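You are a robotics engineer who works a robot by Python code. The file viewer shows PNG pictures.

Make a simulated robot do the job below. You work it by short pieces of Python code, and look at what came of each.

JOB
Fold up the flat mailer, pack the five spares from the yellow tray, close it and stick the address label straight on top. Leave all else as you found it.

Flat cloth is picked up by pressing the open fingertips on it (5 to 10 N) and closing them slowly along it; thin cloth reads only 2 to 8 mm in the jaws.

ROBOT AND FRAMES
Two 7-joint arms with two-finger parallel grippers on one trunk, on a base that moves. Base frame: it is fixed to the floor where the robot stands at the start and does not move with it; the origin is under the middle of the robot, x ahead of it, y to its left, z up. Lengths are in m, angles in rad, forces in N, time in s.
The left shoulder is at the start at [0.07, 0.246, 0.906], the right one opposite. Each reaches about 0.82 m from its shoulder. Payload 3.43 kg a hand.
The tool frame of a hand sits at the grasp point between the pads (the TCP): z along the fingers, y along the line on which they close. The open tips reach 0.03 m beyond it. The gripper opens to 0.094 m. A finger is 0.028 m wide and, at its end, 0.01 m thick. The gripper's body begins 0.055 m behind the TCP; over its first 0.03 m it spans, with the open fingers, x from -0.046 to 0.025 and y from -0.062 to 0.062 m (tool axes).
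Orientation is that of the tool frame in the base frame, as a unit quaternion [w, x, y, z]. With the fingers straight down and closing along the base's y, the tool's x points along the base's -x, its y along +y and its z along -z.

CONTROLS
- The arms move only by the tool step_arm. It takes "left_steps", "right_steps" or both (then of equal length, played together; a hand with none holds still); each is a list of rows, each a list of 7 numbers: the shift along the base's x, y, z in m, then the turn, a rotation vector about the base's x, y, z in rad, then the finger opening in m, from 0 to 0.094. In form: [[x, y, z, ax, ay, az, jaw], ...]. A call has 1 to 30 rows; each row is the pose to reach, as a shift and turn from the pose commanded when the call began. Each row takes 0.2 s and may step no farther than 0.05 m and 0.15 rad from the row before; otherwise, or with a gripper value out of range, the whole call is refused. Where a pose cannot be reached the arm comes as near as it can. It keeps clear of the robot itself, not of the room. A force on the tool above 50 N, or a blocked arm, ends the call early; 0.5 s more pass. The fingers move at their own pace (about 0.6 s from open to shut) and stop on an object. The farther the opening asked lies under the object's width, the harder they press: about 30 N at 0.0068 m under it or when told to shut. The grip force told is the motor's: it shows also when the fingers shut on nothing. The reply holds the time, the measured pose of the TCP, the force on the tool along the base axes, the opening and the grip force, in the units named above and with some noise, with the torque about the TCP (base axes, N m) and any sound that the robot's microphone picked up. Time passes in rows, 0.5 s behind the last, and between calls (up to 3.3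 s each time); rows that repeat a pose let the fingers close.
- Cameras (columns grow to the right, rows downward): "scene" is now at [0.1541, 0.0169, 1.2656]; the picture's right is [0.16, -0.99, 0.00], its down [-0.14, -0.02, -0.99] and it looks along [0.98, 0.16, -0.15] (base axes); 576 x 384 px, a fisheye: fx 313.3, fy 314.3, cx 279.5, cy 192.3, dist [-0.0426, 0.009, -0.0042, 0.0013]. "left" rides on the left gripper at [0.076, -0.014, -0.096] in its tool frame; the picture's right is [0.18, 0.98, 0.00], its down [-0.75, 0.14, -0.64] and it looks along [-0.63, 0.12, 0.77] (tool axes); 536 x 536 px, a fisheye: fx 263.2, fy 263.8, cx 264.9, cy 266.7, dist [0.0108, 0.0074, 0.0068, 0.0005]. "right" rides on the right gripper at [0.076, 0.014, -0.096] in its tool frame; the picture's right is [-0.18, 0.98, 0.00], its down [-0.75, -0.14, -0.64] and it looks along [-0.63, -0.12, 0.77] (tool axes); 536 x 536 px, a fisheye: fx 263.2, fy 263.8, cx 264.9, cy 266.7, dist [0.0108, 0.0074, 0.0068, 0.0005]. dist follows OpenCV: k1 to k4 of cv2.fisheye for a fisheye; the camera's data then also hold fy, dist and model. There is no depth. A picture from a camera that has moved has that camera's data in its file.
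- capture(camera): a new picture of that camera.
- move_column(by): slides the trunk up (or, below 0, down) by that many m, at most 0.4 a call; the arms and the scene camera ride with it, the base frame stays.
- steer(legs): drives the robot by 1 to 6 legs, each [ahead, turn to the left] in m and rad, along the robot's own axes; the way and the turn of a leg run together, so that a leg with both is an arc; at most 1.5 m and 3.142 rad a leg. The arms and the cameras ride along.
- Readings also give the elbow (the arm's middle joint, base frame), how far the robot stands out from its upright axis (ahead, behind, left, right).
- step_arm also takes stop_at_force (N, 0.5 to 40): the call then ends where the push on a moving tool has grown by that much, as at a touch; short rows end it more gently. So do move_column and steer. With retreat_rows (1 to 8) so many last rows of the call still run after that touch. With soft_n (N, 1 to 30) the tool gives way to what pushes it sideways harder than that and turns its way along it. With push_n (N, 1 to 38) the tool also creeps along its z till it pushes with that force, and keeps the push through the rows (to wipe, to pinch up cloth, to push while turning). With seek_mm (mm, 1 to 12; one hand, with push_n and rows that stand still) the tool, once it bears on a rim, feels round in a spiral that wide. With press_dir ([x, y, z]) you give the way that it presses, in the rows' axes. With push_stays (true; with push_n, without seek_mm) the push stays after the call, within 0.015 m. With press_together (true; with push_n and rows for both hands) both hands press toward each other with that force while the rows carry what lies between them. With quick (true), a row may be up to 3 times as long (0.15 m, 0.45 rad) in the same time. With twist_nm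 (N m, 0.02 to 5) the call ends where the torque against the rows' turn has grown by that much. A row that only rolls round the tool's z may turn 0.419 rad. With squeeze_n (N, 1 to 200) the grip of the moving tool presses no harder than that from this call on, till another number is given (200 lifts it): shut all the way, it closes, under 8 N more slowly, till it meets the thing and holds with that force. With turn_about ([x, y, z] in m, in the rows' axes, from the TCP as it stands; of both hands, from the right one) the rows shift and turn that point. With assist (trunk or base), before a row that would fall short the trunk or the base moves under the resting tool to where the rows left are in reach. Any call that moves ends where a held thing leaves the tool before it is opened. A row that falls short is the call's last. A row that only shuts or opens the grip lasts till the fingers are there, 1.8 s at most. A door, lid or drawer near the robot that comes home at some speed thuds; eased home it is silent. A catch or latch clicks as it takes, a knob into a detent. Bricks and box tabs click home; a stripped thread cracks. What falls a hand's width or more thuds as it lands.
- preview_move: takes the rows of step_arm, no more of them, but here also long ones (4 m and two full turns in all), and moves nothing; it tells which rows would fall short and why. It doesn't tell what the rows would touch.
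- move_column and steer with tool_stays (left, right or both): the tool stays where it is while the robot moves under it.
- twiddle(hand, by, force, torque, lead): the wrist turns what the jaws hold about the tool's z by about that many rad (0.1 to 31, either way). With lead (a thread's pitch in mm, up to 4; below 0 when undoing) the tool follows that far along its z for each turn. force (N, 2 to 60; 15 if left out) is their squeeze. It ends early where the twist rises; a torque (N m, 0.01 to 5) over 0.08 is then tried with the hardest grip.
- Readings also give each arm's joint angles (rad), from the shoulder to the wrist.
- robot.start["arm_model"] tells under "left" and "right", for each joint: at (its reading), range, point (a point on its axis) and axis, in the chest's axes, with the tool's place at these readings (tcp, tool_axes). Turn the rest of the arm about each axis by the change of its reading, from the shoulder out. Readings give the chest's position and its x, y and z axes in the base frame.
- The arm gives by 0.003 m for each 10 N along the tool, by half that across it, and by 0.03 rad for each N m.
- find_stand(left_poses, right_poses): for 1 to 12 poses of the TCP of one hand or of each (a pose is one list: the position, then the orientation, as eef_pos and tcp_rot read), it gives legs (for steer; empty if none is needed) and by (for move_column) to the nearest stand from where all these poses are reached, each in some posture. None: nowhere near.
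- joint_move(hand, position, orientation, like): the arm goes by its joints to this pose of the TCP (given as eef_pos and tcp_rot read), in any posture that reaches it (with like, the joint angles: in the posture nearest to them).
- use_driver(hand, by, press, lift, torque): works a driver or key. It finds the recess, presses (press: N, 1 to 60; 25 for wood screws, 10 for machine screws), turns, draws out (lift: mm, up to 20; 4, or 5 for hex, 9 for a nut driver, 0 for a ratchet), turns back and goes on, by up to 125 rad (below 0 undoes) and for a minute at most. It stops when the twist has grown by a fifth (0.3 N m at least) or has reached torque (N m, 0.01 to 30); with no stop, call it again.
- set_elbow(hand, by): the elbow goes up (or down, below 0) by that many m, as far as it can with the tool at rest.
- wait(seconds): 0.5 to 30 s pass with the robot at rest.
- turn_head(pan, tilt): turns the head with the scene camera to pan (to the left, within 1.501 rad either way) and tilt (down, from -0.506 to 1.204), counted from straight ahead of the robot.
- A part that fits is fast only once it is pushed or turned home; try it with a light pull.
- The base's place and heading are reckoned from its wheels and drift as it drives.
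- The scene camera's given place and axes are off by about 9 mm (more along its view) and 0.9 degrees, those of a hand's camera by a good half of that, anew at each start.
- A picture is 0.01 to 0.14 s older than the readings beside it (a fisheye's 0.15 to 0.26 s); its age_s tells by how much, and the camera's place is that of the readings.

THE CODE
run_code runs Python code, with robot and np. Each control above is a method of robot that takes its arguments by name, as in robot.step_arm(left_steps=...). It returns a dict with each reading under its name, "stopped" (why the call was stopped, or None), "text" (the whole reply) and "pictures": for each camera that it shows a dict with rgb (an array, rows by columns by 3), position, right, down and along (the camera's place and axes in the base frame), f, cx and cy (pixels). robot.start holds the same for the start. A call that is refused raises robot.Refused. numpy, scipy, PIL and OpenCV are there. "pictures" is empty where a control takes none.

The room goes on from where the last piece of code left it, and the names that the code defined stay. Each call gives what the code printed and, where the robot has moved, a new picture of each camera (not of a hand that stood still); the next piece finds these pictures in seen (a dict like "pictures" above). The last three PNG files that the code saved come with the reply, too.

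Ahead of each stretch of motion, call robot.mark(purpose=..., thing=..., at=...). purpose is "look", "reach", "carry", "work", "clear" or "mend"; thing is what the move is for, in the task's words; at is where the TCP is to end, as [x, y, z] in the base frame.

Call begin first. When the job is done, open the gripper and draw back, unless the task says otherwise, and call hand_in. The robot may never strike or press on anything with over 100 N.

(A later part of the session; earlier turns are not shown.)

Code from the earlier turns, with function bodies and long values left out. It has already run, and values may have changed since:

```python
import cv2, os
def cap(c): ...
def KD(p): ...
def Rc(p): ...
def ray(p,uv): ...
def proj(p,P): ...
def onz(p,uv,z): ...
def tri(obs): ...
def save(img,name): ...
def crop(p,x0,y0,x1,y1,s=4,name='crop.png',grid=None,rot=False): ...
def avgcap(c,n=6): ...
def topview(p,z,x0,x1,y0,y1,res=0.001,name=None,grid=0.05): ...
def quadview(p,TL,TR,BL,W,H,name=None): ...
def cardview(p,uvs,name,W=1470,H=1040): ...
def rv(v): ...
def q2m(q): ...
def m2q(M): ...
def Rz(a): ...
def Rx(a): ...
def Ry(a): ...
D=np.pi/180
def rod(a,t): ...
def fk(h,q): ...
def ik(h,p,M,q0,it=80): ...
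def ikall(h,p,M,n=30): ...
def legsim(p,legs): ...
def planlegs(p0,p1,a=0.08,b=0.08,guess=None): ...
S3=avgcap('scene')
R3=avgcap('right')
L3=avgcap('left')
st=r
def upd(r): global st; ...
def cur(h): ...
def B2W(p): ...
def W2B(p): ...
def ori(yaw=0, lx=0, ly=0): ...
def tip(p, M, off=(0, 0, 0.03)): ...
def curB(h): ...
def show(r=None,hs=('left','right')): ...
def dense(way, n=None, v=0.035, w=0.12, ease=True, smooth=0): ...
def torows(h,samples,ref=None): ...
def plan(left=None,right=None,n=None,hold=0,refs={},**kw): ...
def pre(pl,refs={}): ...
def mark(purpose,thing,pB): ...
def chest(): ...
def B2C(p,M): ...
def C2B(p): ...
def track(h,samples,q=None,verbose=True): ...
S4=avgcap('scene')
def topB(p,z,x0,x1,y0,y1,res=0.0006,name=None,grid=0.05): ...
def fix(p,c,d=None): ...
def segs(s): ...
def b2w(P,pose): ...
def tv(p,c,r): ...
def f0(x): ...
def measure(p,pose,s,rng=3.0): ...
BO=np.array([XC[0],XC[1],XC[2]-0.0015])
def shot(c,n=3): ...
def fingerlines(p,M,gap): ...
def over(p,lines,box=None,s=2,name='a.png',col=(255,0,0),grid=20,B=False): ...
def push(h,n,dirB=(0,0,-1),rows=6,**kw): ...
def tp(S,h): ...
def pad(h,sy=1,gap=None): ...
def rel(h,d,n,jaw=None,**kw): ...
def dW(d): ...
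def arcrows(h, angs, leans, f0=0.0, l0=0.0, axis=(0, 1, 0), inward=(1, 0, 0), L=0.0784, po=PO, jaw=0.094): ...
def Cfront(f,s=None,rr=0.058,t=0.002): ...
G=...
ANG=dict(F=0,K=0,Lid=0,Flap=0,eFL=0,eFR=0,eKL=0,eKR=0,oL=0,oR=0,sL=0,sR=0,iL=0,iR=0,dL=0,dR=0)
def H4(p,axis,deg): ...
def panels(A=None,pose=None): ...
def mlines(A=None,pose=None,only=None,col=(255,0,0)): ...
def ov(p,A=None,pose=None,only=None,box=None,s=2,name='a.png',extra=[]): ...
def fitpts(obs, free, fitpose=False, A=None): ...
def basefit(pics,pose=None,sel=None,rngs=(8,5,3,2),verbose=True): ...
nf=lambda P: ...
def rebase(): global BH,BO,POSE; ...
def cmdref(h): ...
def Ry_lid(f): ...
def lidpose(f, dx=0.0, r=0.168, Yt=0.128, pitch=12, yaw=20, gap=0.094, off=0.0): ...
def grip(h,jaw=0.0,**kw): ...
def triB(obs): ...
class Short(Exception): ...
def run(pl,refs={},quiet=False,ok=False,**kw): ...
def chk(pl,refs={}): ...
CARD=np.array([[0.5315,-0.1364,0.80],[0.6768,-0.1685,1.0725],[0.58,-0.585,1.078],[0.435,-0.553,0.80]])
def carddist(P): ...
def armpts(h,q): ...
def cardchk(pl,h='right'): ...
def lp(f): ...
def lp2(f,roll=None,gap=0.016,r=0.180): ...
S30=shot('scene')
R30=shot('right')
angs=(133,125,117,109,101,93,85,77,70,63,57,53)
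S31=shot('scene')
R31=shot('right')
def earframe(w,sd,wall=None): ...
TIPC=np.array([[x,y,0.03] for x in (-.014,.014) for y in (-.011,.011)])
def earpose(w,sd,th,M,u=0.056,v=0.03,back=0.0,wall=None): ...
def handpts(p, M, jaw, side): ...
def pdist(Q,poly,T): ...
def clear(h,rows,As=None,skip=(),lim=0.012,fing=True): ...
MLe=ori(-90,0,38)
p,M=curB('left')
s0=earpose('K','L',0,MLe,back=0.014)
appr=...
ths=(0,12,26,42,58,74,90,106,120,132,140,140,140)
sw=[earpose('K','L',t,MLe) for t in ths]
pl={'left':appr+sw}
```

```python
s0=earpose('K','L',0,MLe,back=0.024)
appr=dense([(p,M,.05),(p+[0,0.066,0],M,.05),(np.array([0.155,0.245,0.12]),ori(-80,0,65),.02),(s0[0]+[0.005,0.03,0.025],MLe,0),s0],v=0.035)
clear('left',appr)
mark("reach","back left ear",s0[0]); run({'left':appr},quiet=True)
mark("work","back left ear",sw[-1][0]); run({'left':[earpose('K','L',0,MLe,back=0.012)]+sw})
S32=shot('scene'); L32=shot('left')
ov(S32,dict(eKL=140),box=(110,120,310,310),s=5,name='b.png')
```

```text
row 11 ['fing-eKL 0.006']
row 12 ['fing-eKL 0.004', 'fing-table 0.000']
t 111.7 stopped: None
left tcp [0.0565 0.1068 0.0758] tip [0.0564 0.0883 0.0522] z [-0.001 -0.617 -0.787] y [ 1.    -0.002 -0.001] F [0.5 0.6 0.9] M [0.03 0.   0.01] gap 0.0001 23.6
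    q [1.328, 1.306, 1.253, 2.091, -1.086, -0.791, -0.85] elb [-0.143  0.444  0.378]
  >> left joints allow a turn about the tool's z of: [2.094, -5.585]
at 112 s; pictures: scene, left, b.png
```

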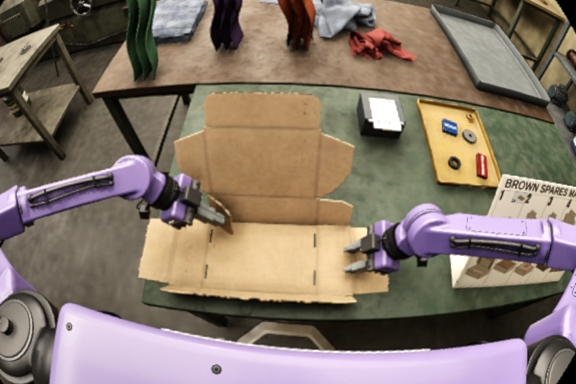

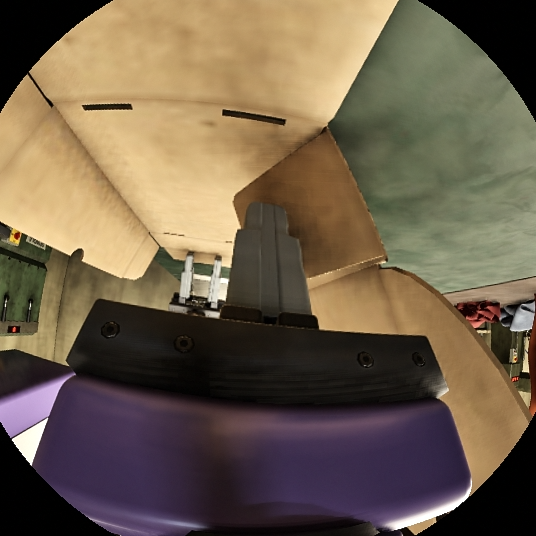

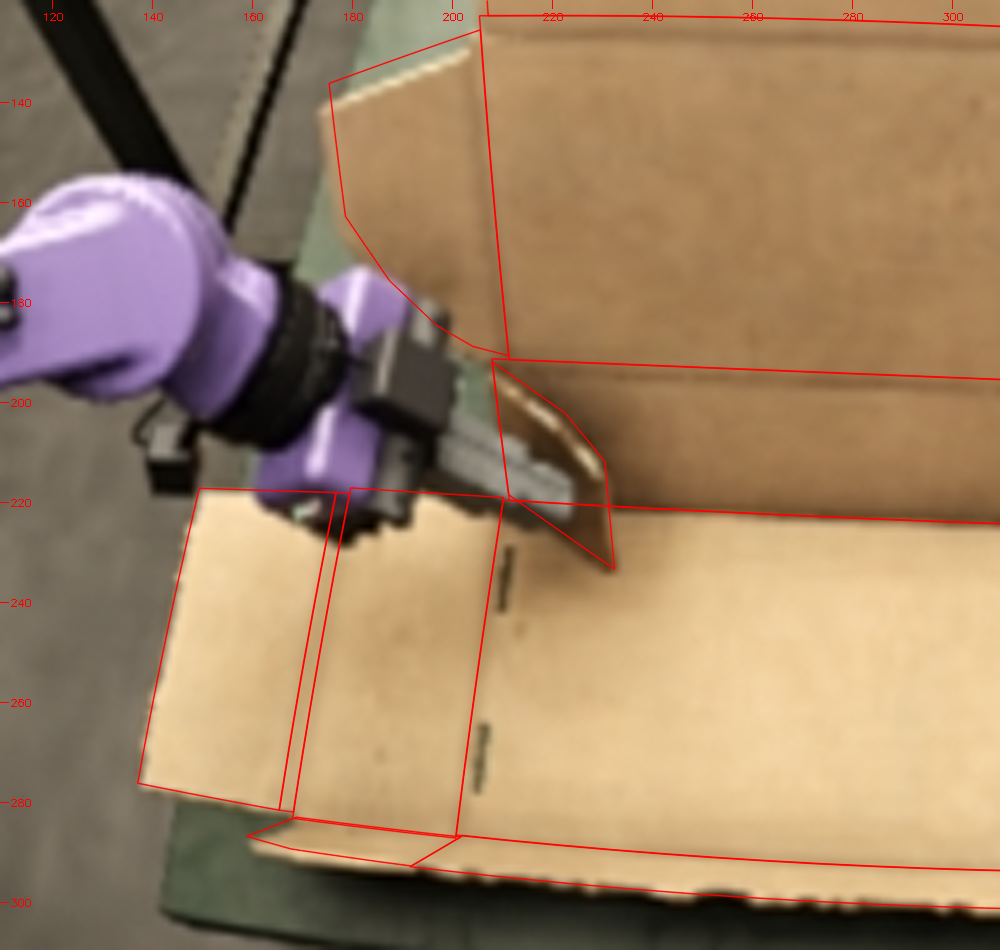

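```python
ANG.update(eKL=69,K=63,Lid=2)
def T_(c,M,j=0.0): return (*tip(c,M),j)
def earjob(w,sd,M,th=142,v=0.034):
    ths=(0,12,26,42,58,74,90,106,120,132,th,th,th)
    s0=earpose(w,sd,0,M,back=0.022,v=v+0.006)
    return s0,[earpose(w,sd,0,M,back=0.011,v=v+0.003)]+[earpose(w,sd,t,M,v=v) for t in ths],[{'e'+w+sd:t} for t in (0,)+ths]
s0,sw,As=earjob('F','L',MLe)
p,M=curB('left')
appr=dense([(p,M,0),T_([0.036,0.135,0.060],MLe),T_([0.01,0.195,0.065],MLe),T_([-0.06,0.228,0.05],MLe),T_([-0.118,0.222,0.04],MLe),s0],v=0.04)
clear('left',appr); print('--'); clear('left',sw,As,skip=('eFL',)); chk({'left':appr+sw})
mark("reach","front left ear",s0[0]); run({'left':appr},quiet=True)
S33=shot('scene')
mark("work","front left ear",sw[-1][0]); run({'left':sw})
S34=shot('scene'); L34=shot('left')
ov(S33,box=(110,120,310,320),s=5,name='a.png');ov(S34,dict(eFL=142),box=(110,120,310,320),s=5,name='b.png')
```

```text
row 0 ['fing-eKL 0.000']
row 1 ['fing-eKL 0.001']
--
t 116.9 stopped: None
left tcp [-0.0515  0.1061  0.0732] tip [-0.0515  0.0875  0.0496] z [ 0.002 -0.62  -0.784] y [ 1.     0.003 -0.   ] F [-0.9  1.3  0.4] M [ 0.02 -0.02 -0.02] gap 0.0001 23.8
    q [1.258, 1.555, 1.134, 2.414, -1.424, -0.675, -0.742] elb [-0.215  0.465  0.387]
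  >> left joints allow a turn about the tool's z of: [2.269, -3.665]
at 117 s; pictures: scene, left, a.png, b.png
```

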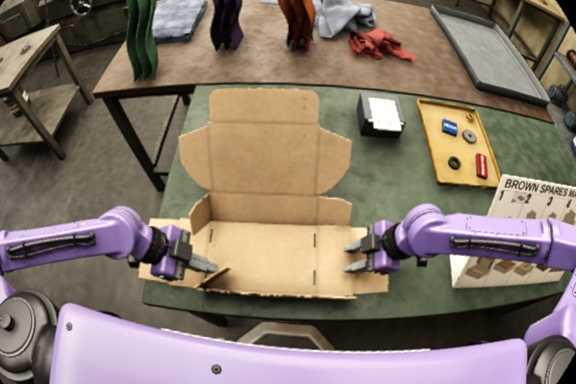

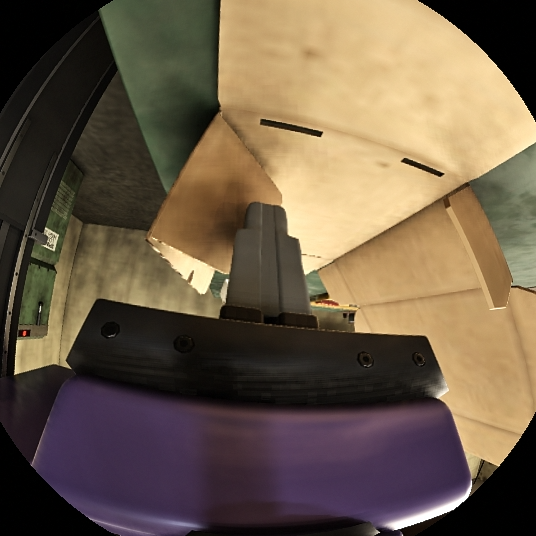

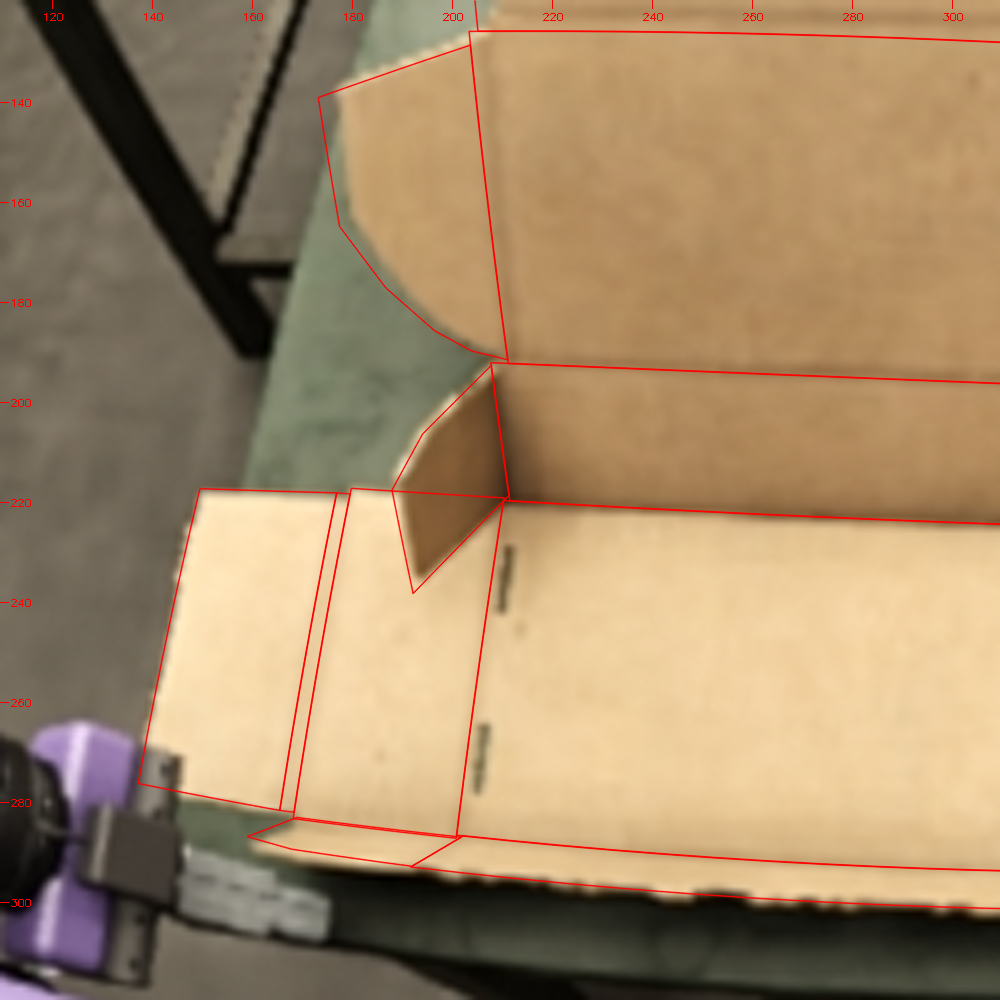

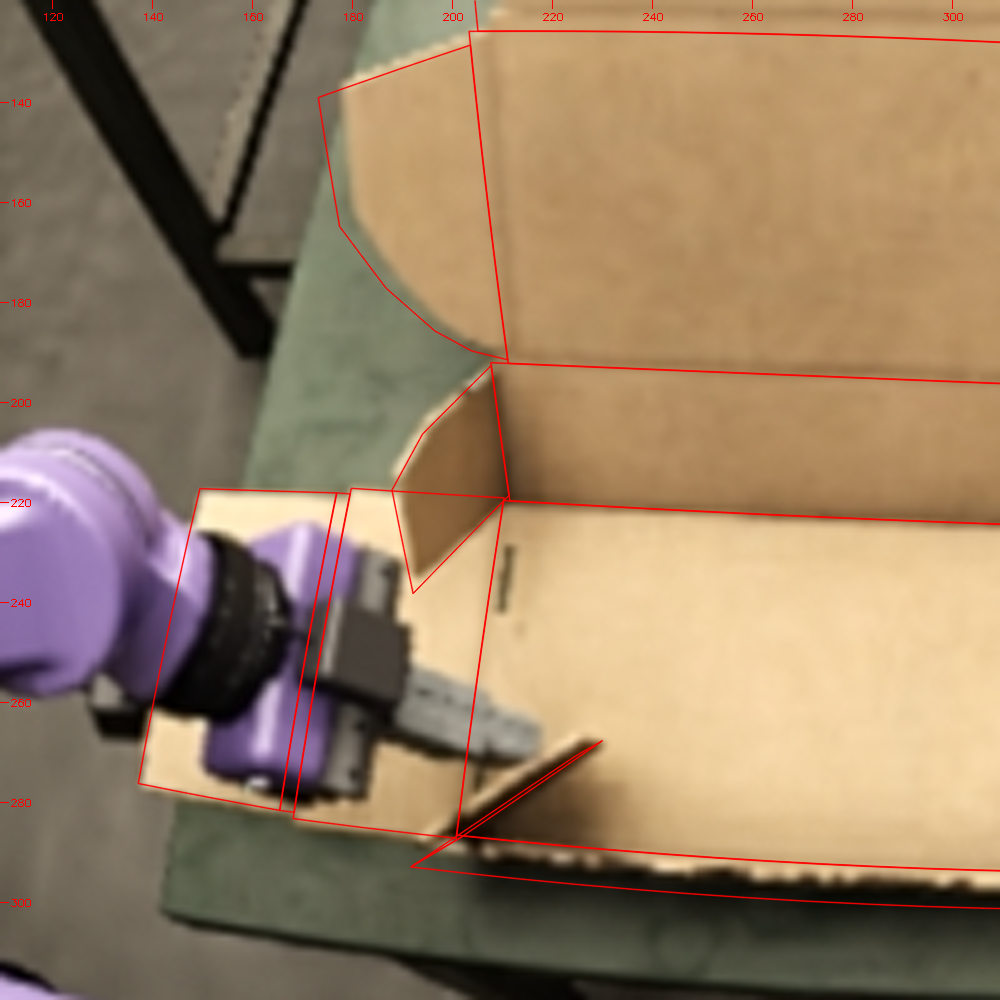

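```python
ANG.update(eFL=66,K=61,Lid=0)
hL=tip([0.0,0.215,0.010],MLe,(0.014,0,0.03))
p,M=curB('left')
rows=dense([(p,M,0),T_([-0.032,0.135,0.055],MLe),T_([-0.015,0.185,0.045],MLe,.02),(*hL,.04)],v=0.035)
mark("work","mailer side panel, hold it down",hL[0]); run({'left':rows},quiet=True)
push('left',30,push_stays=True,rows=4)
MRe=ori(90,0,-38)
rf={'right':cmdref('right')}; p,M=curB('right')
s0,sw,As=earjob('K','R',MRe)
appr=dense([(*rf['right'],.035),(p+[0,0,0.012],M,.03),T_([0.02,-0.222,0.035],MRe),T_([0.10,-0.228,0.04],MRe),T_([0.128,-0.215,0.035],MRe),s0],v=0.04)
clear('right',appr); print('--'); clear('right',sw,As,skip=('eKR',)); chk({'right':appr+sw},rf); cardchk({'right':appr+sw})
track('right',appr+sw)
```

```text
t 119.6 stopped: None
left tcp [-0.0009  0.2237  0.0331] tip [-0.0009  0.2053  0.0094] z [ 0.001 -0.614 -0.789] y [ 1.    -0.001  0.002] F [-1.3  3.2 28.6] M [-0.12  0.14 -0.04] gap 0.0399 0.1
    q [1.319, 1.602, 1.087, 2.039, -0.853, -0.833, -1.365] elb [-0.224  0.462  0.394]
  >> left joints allow a turn about the tool's z of: [1.571, -4.363]
row 5 ['fing-eKR 0.007']
row 6 ['fing-eKR 0.005']
--
card clearance from arm axis 0.063 max ik err 0.0000
right 0 [ 1.44  1.08  1.02  2.21 -1.62 -0.71 -0.29] err 0.0000 elb [-0.14 -0.57  0.38]
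right 4 [ 1.42  0.97  1.18  1.76 -0.84 -0.83 -1.02] err 0.0000 elb [-0.11 -0.55  0.37]
right 8 [ 1.41  0.86  1.16  1.74 -0.91 -0.73 -0.94] err 0.0000 elb [-0.09 -0.53  0.36]
right 12 [ 1.51  0.95  1.07  1.98 -1.07 -0.67 -0.77] err 0.0000 elb [-0.1  -0.54  0.38]
right 16 [ 1.57  0.78  1.03  2.02 -1.26 -0.56 -0.49] err 0.0000 elb [-0.07 -0.51  0.39]
right 20 [ 1.55  0.7   1.04  1.96 -1.27 -0.55 -0.46] err 0.0000 elb [-0.05 -0.49  0.39]
at 120 s; pictures: scene, left
```

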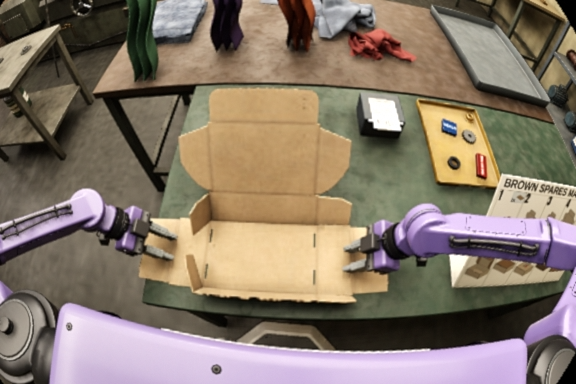

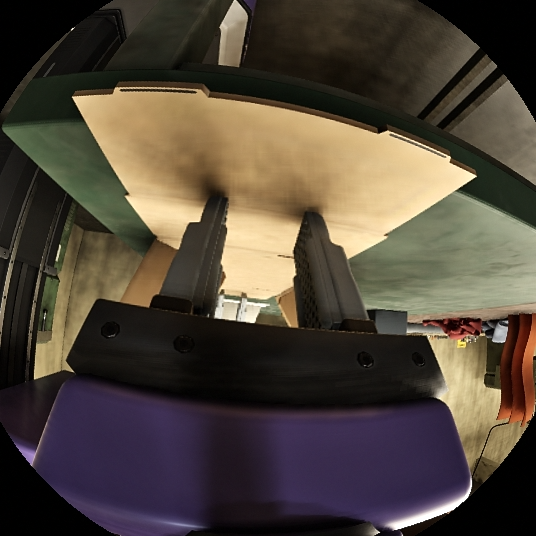

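```python
R3f,L3f,S3f,S4f=fix(R3,'right'),fix(L3,'left'),fix(S3,'scene'),fix(S4,'scene')
a=crop(R3f,0,70,220,250,4,None,grid=20); b=crop(S4f,400,90,576,310,4,None,grid=20)[:720]
save(np.hstack([a,b]),'a.png'); crop(S3f,370,180,576,384,5,'b.png',grid=20)
o=track('right',appr+sw,verbose=False)
print([round(carddist(armpts('right',q)),3) for q,e in o])
print([W2B(c).round(3) for c in CARD])
```

```text
[np.float64(0.144), np.float64(0.117), np.float64(0.091), np.float64(0.075), np.float64(0.063), np.float64(0.07), np.float64(0.078), np.float64(0.08), np.float64(0.083), np.float64(0.086), np.float64(0.092), np.float64(0.101), np.float64(0.112), np.float64(0.122), np.float64(0.132), np.float64(0.137), np.float64(0.138), np.float64(0.139), np.float64(0.138), np.float64(0.138), np.float64(0.138)]
[array([-0.066, -0.466, -0.001]), array([ 0.083, -0.474,  0.272]), array([ 0.055, -0.9  ,  0.277]), array([-0.094, -0.892, -0.001])]
at 120 s; pictures: a.png, b.png
```

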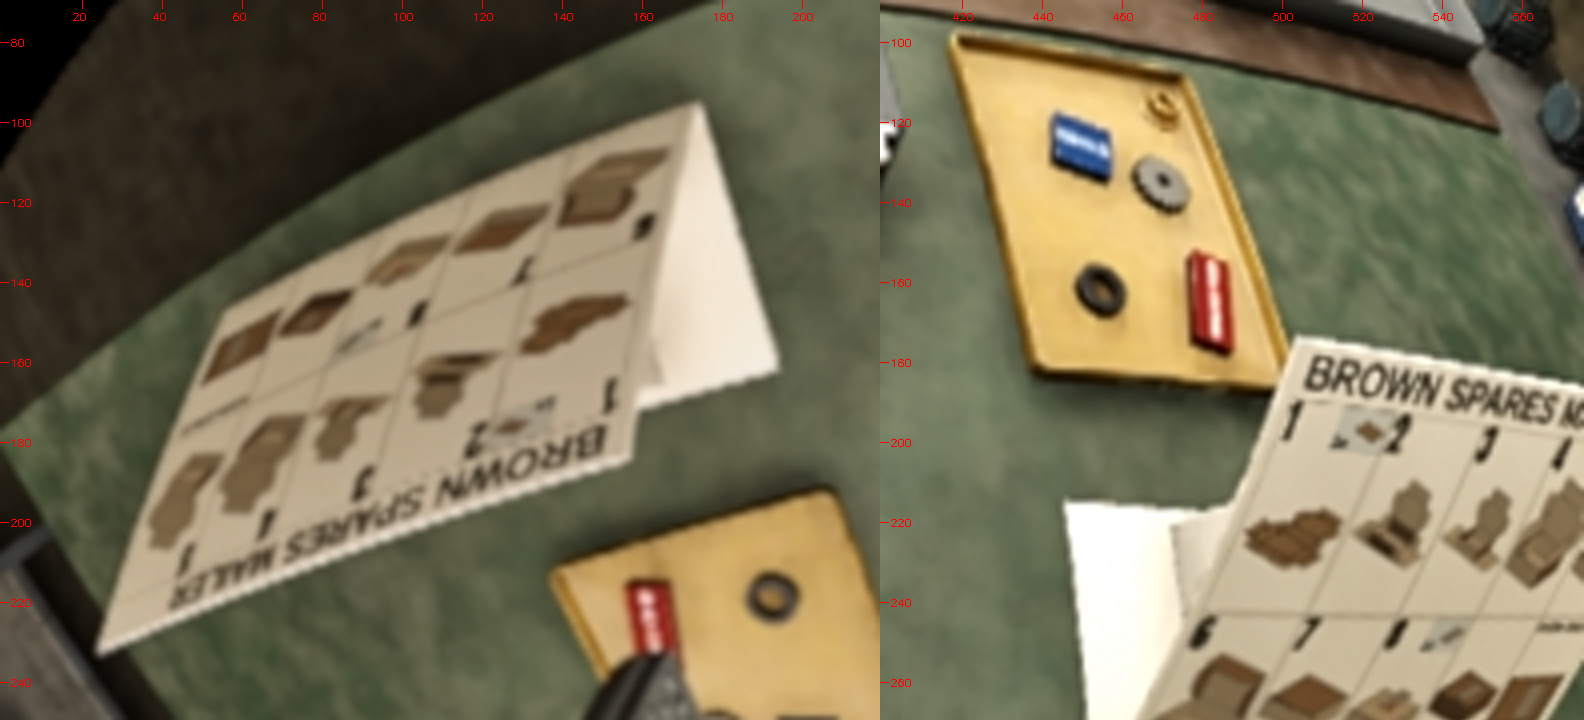

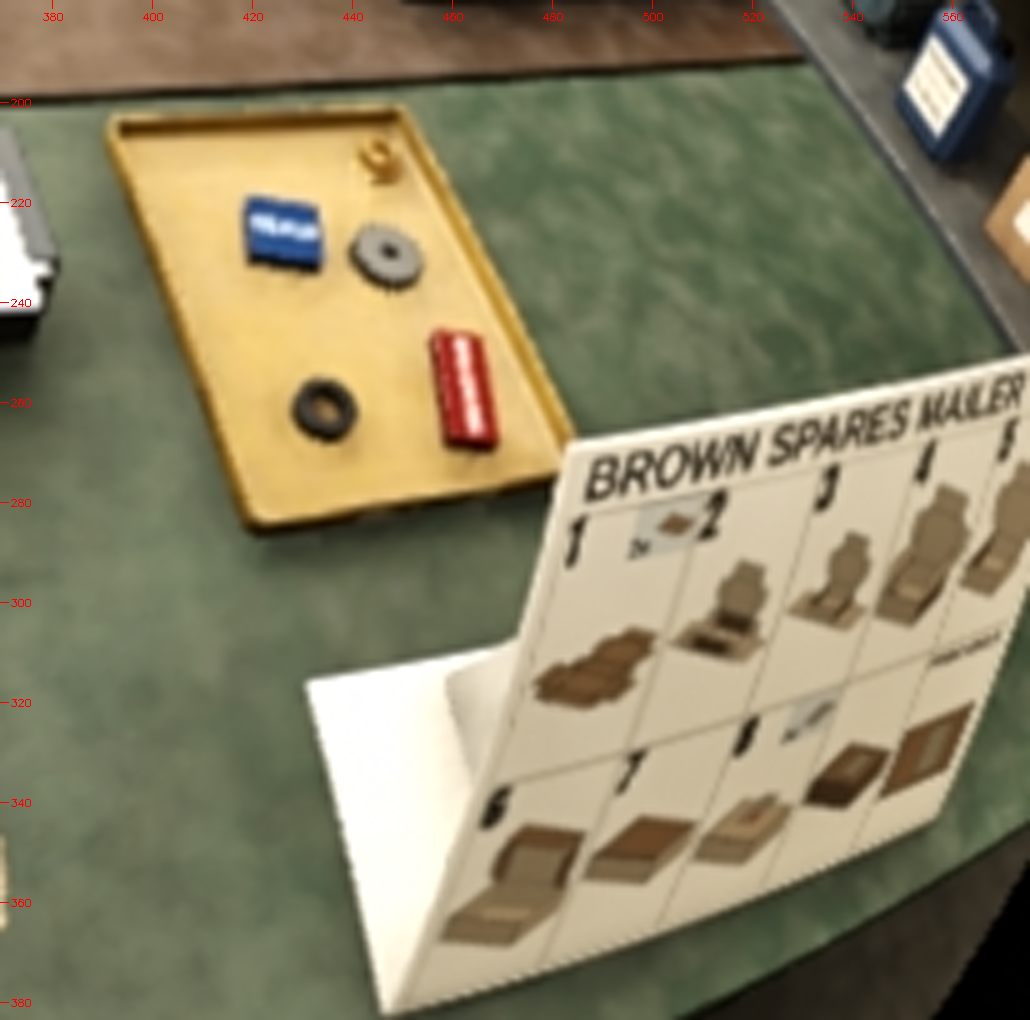

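```python
TL=tri([(R3f,(157.5,184.5)),(S4f,(503.5,173.5)),(S3f,(483,268))]); print(TL,W2B(TL[0]))
BL=onz(R3f,(174,95),BO[2])[0]; BR=onz(R3f,(55.5,146.5),BO[2])[0]; print(BL,BR,W2B(BL),W2B(BR))
CARD=np.array([BL,TL[0],TL[0]+BR-BL,BR])
for lean,lx in ((38,0),(30,0),(26,0),(26,-5)):
    Mt=ori(90,lx,-lean); s0,sw,As=earjob('K','R',Mt)
    appr=dense([(*rf['right'],.035),(p+[0,0,0.012],M,.03),T_([0.02,-0.222,0.035],Mt),T_([0.09,-0.226,0.035],Mt),T_([0.128,-0.212,0.030],Mt),s0],v=0.04)
    print('lean',lean,lx); clear('right',appr); print('--'); clear('right',sw,As,skip=('eKR',)); cardchk({'right':appr+sw})
```

```text
(array([ 0.669 , -0.1585,  1.066 ]), [[-0.5, -0.2], [-0.1, -0.2], [-0.3, -0.1]]) [ 0.0737 -0.4652  0.2653]
[ 0.5209 -0.1283  0.8006] [ 0.4281 -0.5403  0.8006] [-0.0774 -0.4592  0.    ] [-0.1026 -0.8808  0.    ]
lean 38 0
row 4 ['fing-eKR 0.007']
row 5 ['fing-eKR 0.005']
row 6 ['fing-eKR 0.005']
--
card clearance from arm axis 0.056 max ik err 0.0002
lean 30 0
row 4 ['fing-eKR 0.004']
row 5 ['fing-eKR 0.003']
row 6 ['fing-eKR 0.003', 'body-dR 0.006']
--
row 0 ['body-dR 0.005']
row 1 ['body-dR 0.006']
row 2 ['body-dR 0.003']
row 3 ['body-dR 0.000']
card clearance from arm axis 0.075 max ik err 0.0002
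lean 26 0
row 4 ['fing-eKR 0.004']
row 5 ['fing-eKR 0.002', 'body-dR 0.012']
row 6 ['fing-eKR 0.002', 'body-dR 0.003']
--
row 0 ['body-dR 0.001']
row 1 ['body-dR 0.002']
row 2 ['body-dR 0.001']
row 3 ['body-dR 0.000']
card clearance from arm axis 0.082 max ik err 0.0002
lean 26 -5
row 4 ['fing-eKR 0.004']
row 5 ['fing-eKR 0.001', 'body-dR 0.011']
row 6 ['fing-eKR 0.001', 'body-dR 0.001']
--
row 0 ['body-dR 0.002']
row 1 ['body-dR 0.000']
row 2 ['body-dR 0.003']
row 3 ['body-dR 0.009']
card clearance from arm axis 0.090 max ik err 0.0002
at 120 s; pictures: none, as the robot has not moved
```

```python
mark("reach","back right ear",curB('right')[0])
upd(robot.set_elbow(hand='right',by=0.09)); show(hs=('right',))
rf={'right':cmdref('right')}; p,M=curB('right')
MRe=ori(90,0,-37)
s0,sw,As=earjob('K','R',MRe)
appr=dense([(*rf['right'],.035),(p+[0,0,0.012],M,.03),T_([0.02,-0.222,0.035],MRe),T_([0.09,-0.226,0.035],MRe),T_([0.130,-0.212,0.030],MRe),s0],v=0.04)
clear('right',appr); print('--'); clear('right',sw,As,skip=('eKR',)); chk({'right':appr+sw},rf); cardchk({'right':appr+sw}); _=track('right',appr+sw)
```

```text
t 121.0 stopped: None
right tcp [-0.0059 -0.2087  0.0354] tip [-0.0046 -0.1938  0.0094] z [ 0.04   0.496 -0.867] y [-0.998  0.066 -0.008] F [ 3.9 -1.4 38.2] M [ 0.07 -0.02 -0.38] gap 0.0354 0.5
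    q [1.908, 0.707, 0.438, 2.182, -1.749, -0.201, -0.143] elb [-0.067 -0.502  0.462]
row 4 ['fing-eKR 0.006']
row 5 ['fing-eKR 0.006']
row 6 ['fing-eKR 0.005']
--
row 3 ['body-dR 0.012']
card clearance from arm axis 0.062 max ik err 0.0001
right 0 [ 1.95  0.7   0.42  2.2  -1.7  -0.19 -0.17] err 0.0001 elb [-0.07 -0.5   0.47]
right 4 [ 1.63  0.88  0.9   1.75 -0.68 -0.69 -1.16] err 0.0000 elb [-0.09 -0.53  0.41]
right 8 [ 1.61  0.77  0.88  1.74 -0.71 -0.59 -1.1 ] err 0.0000 elb [-0.07 -0.51  0.4 ]
right 12 [ 1.78  0.81  0.75  1.97 -0.85 -0.48 -0.96] err 0.0000 elb [-0.08 -0.52  0.44]
right 16 [ 1.85  0.59  0.7   2.02 -0.93 -0.3  -0.77] err 0.0000 elb [-0.04 -0.47  0.46]
right 20 [ 1.82  0.51  0.73  1.96 -0.92 -0.29 -0.75] err 0.0000 elb [-0.03 -0.45  0.46]
at 121 s; pictures: scene
```

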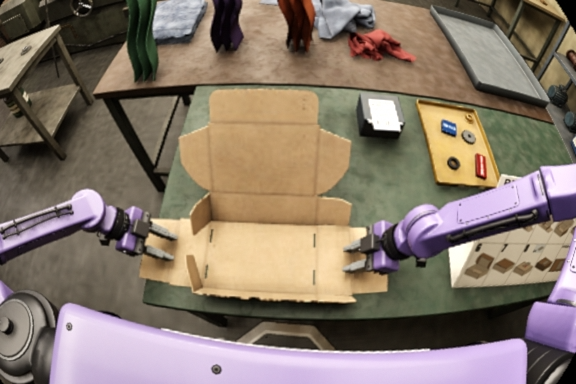

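```python
M26=ori(90,0,-24); M31=ori(90,0,-30); MRe=ori(90,0,-37)
s0,sw,As=earjob('K','R',MRe)
appr=dense([(*rf['right'],.035),(p+[0,0,0.012],M,.03),T_([0.02,-0.222,0.035],M26),T_([0.09,-0.226,0.035],M26),T_([0.130,-0.212,0.030],M26),T_([0.126,-0.195,0.028],M31),s0],v=0.04)
clear('right',appr); chk({'right':appr+sw},rf)
o=track('right',appr+sw); print([round(float(carddist(armpts('right',q))),3) for q,e in o])
```

```text
row 4 ['fing-eKR 0.006']
row 5 ['fing-eKR 0.006']
row 6 ['fing-eKR 0.002']
row 7 ['fing-eKR 0.005']
right 0 [ 1.95  0.7   0.42  2.2  -1.7  -0.19 -0.17] err 0.0001 elb [-0.07 -0.5   0.47]
right 4 [ 1.82  0.69  0.71  1.79 -0.86 -0.65 -0.83] err 0.0000 elb [-0.06 -0.49  0.45]
right 8 [ 1.57  0.75  0.93  1.69 -0.7  -0.63 -1.1 ] err 0.0000 elb [-0.06 -0.51  0.4 ]
right 12 [ 1.71  0.83  0.82  1.91 -0.83 -0.54 -0.99] err 0.0000 elb [-0.08 -0.52  0.42]
right 16 [ 1.84  0.66  0.72  2.04 -0.97 -0.34 -0.76] err 0.0000 elb [-0.05 -0.49  0.45]
right 20 [ 1.8   0.53  0.75  1.96 -0.96 -0.3  -0.71] err 0.0000 elb [-0.03 -0.45  0.45]
right 21 [ 1.8   0.53  0.75  1.96 -0.96 -0.3  -0.71] err 0.0000 elb [-0.03 -0.45  0.45]
[0.144, 0.139, 0.122, 0.107, 0.105, 0.097, 0.082, 0.076, 0.078, 0.081, 0.084, 0.09, 0.099, 0.111, 0.124, 0.136, 0.146, 0.153, 0.157, 0.159, 0.159, 0.159]
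at 121 s; pictures: scene
```

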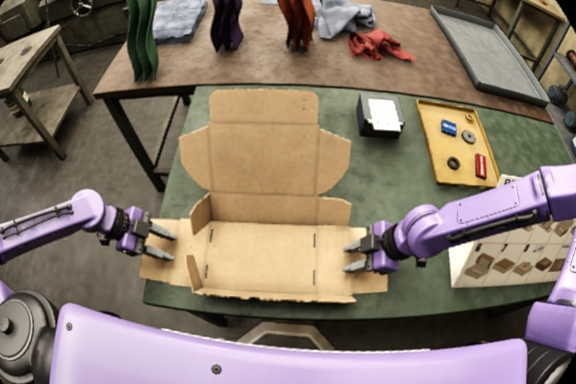

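```python
appr=dense([(*rf['right'],.035),(p+[0,0,0.012],M,.03),T_([0.02,-0.225,0.035],M26),T_([0.09,-0.230,0.035],M26),T_([0.134,-0.214,0.030],M26),T_([0.130,-0.195,0.028],M31),s0],v=0.04)
mark("reach","back right ear",s0[0]); run({'right':appr},refs=rf,quiet=True)
print('card',carddist(armpts('right',np.array(st['right_joint angles']))))
mark("work","back right ear",sw[-1][0]); run({'right':sw})
S35=shot('scene'); ov(S35,dict(eKR=142),box=(230,120,430,320),s=5,name='a.png')
ANG.update(eKR=69)
s0,sw,As=earjob('F','R',MRe,th=146)
p,M=curB('right')
appr=dense([(p,M,0),T_([0.036,-0.135,0.060],MRe),T_([0.01,-0.195,0.065],MRe),T_([-0.06,-0.228,0.05],MRe),T_([-0.118,-0.222,0.04],MRe),s0],v=0.04)
clear('right',appr); print('--'); clear('right',sw,As,skip=('eFR',)); chk({'right':appr+sw}); cardchk({'right':appr+sw})
```

```text
card 0.0748547293709855
t 126.9 stopped: None
right tcp [ 0.0612 -0.1051  0.0748] tip [ 0.0612 -0.0869  0.0509] z [ 0.002  0.606 -0.795] y [-1.     0.004  0.001] F [-0.2 -0.5  0.6] M [ 0.06 -0.03 -0.03] gap 0.0 22.2
    q [1.812, 0.508, 0.737, 1.953, -0.922, -0.284, -0.744] elb [-0.025 -0.45   0.451]
  >> right joints allow a turn about the tool's z of: [5.585, -2.618]
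row 0 ['fing-eKR 0.001']
row 1 ['fing-eKR 0.001']
--
card clearance from arm axis 0.130 max ik err 0.0002
at 127 s; pictures: scene, right, a.png
```

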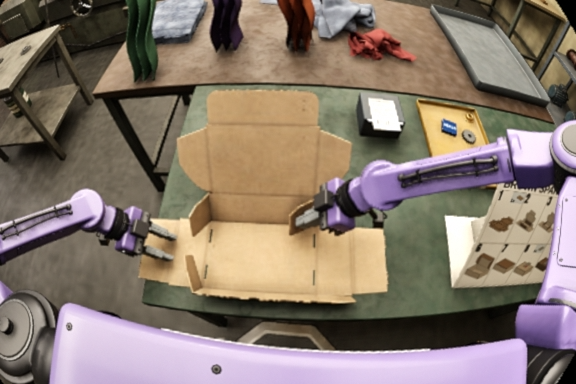

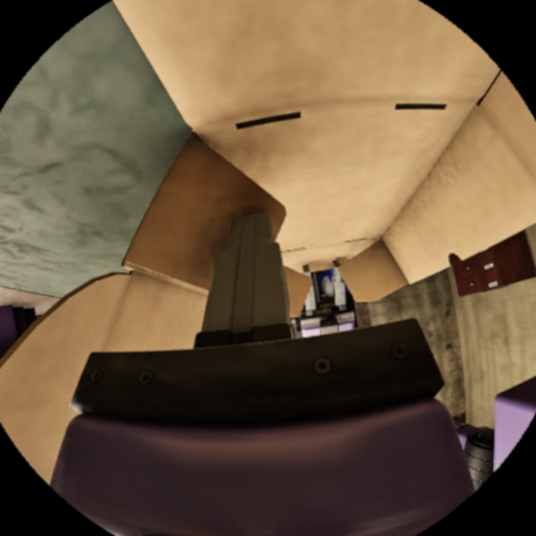

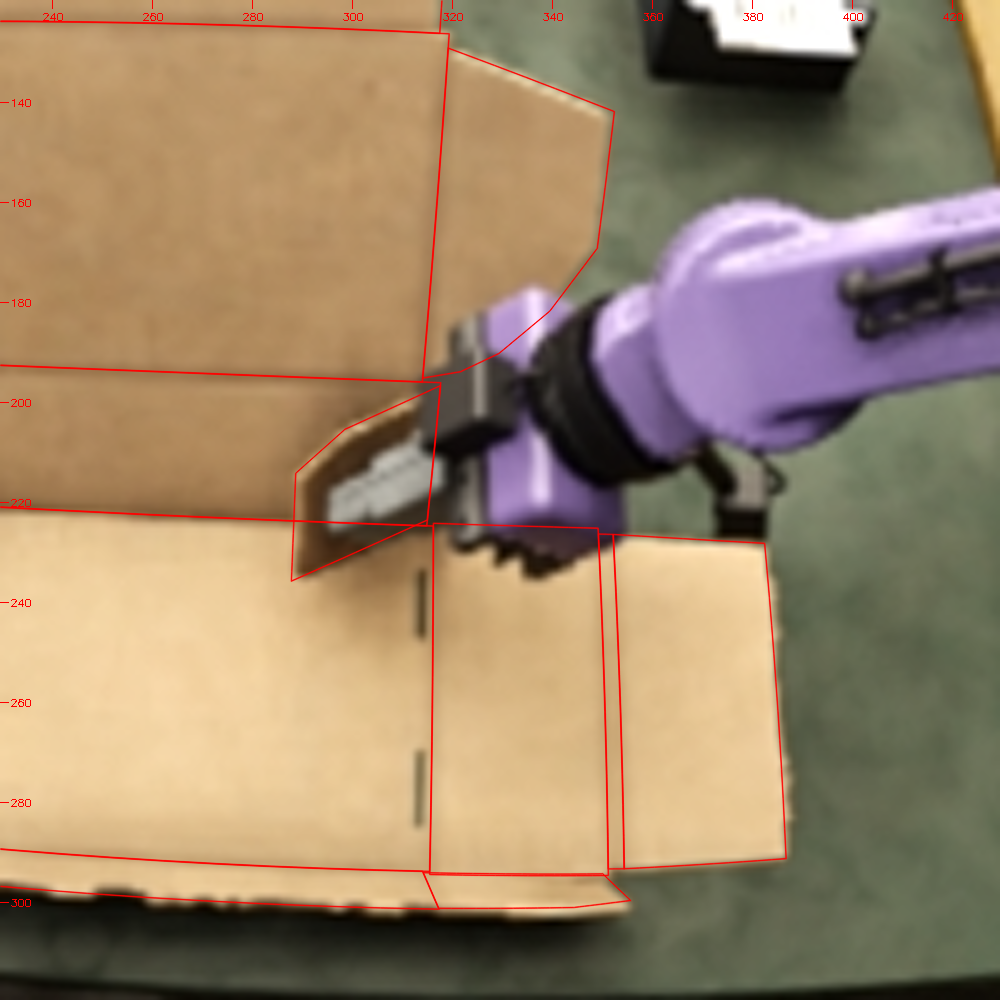

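```python
mark("reach","front right ear",s0[0]); run({'right':appr},quiet=True)
mark("work","front right ear",sw[-1][0]); run({'right':sw})
S36=shot('scene'); L36=shot('left'); ov(S36,dict(eFR=142),box=(120,120,430,320),s=4,name='a.png')
```

```text
t 132.7 stopped: None
right tcp [-0.0549 -0.1042  0.0759] tip [-0.0549 -0.0863  0.0518] z [-0.001  0.598 -0.802] y [-1.     0.004  0.004] F [ 0.8 -1.2 -0.4] M [ 0.03 -0.01 -0.03] gap 0.0 22.3
    q [1.634, 0.728, 0.84, 2.318, -2.04, -0.475, 0.297] elb [-0.057 -0.5    0.404]
  >> right joints allow a turn about the tool's z of: [2.967, -4.189]
at 133 s; pictures: scene, right, a.png
```

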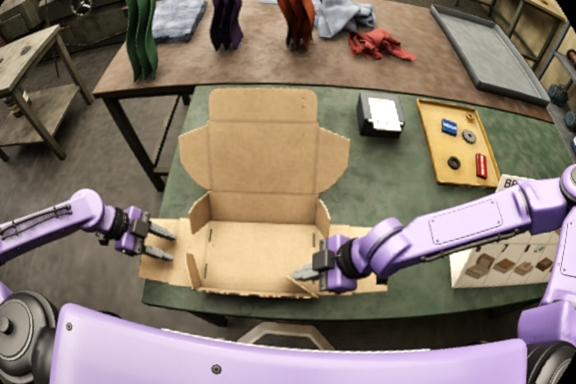

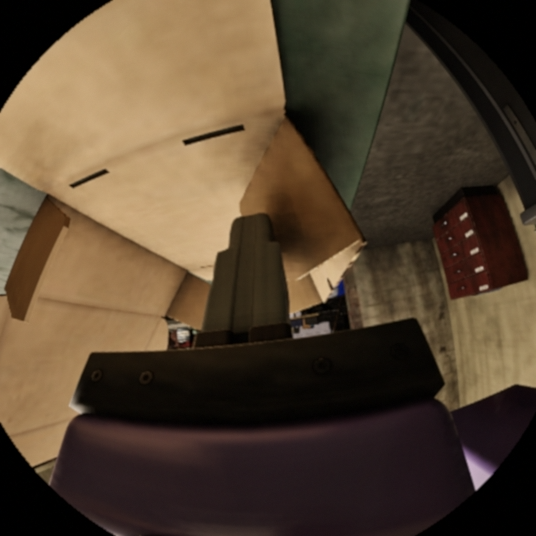

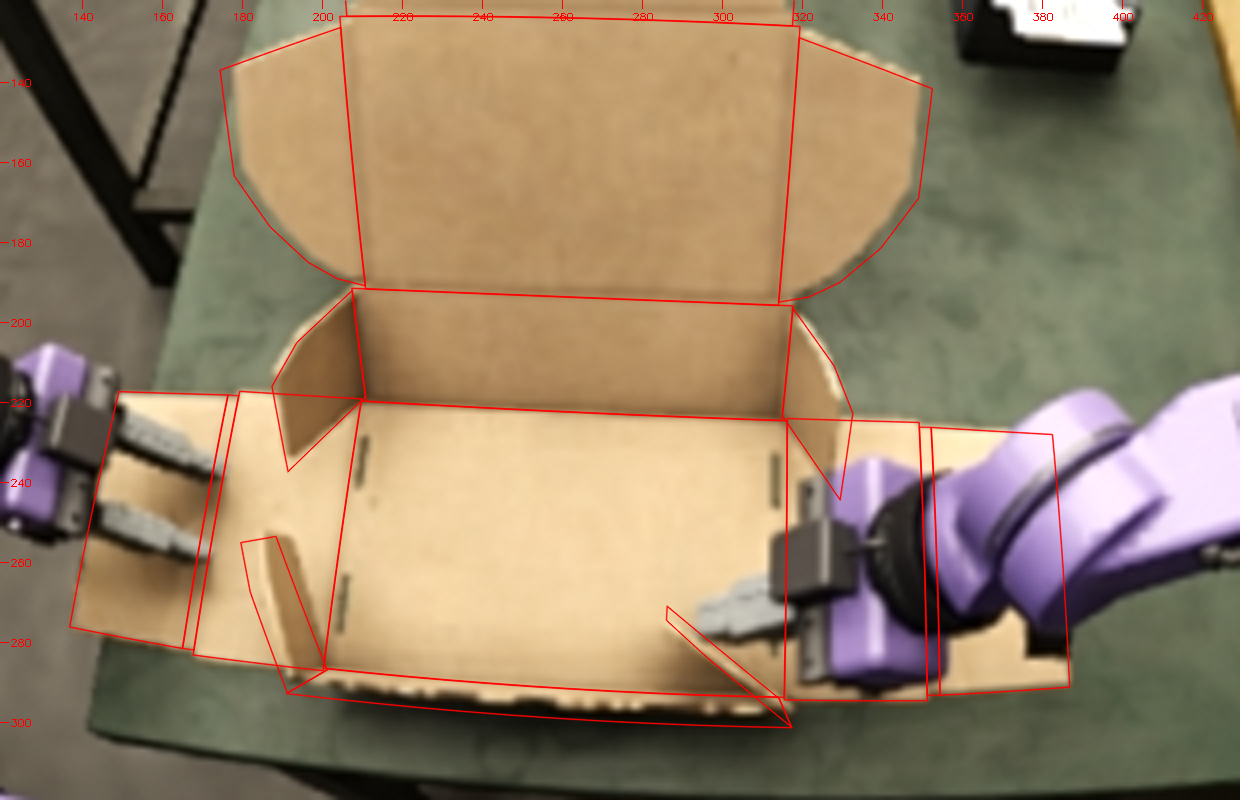

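```python
ANG.update(eFR=69,eFL=68,F=70,K=60)
MV=ori(90,0,-6)
hR=tip([0.010,-0.055,0.010],MV)
p,M=curB('right')
rows=dense([(p,M,0),T_([-0.028,-0.105,0.062],ori(90,0,-30)),T_([0.002,-0.10,0.062],ori(90,0,-20)),T_([0.008,-0.065,0.04],ori(90,0,-10),.02),(*hR,.05)],v=0.025)
clear('right',rows,skip=('eFR',)); chk({'right':rows})
mark("work","mailer base, hold it down",hR[0]); run({'right':rows},quiet=True)
push('right',28,push_stays=True,rows=4)
S37=shot('scene'); L37=shot('left'); R37=shot('right')
ov(S37,box=(120,120,430,320),s=4,name='a.png'); ov(L37,name='b.png')
print('table edge',[W2B(onz(L37,uv,BO[2])[0]).round(3) for uv in ((70,98),(478,180))],[W2B(onz(S37,uv,BO[2])[0]).round(3) for uv in ((143,303),(160,217),(175,150))])
```

```text
row 6 ['fing-base 0.007']
t 135.6 stopped: None
right tcp [ 0.0092 -0.0584  0.0336] tip [ 0.0093 -0.0554  0.0037] z [ 0.006  0.1   -0.995] y [-1.     0.003 -0.006] F [ 0.6 -2.5 27.8] M [-0.38  0.22 -0.04] gap 0.0495 0.2
    q [1.785, 0.051, 0.826, 1.868, -1.353, -0.829, 0.337] elb [ 0.013 -0.32   0.449]
  >> right joints allow a turn about the tool's z of: [2.967, -3.316]
table edge [array([-0.078,  0.284,  0.   ]), array([0.079, 0.284, 0.   ])] [array([-0.139,  0.259,  0.   ]), array([0.08 , 0.257, 0.   ]), array([0.287, 0.264, 0.   ])]
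at 136 s; pictures: scene, right, a.png, b.png
```

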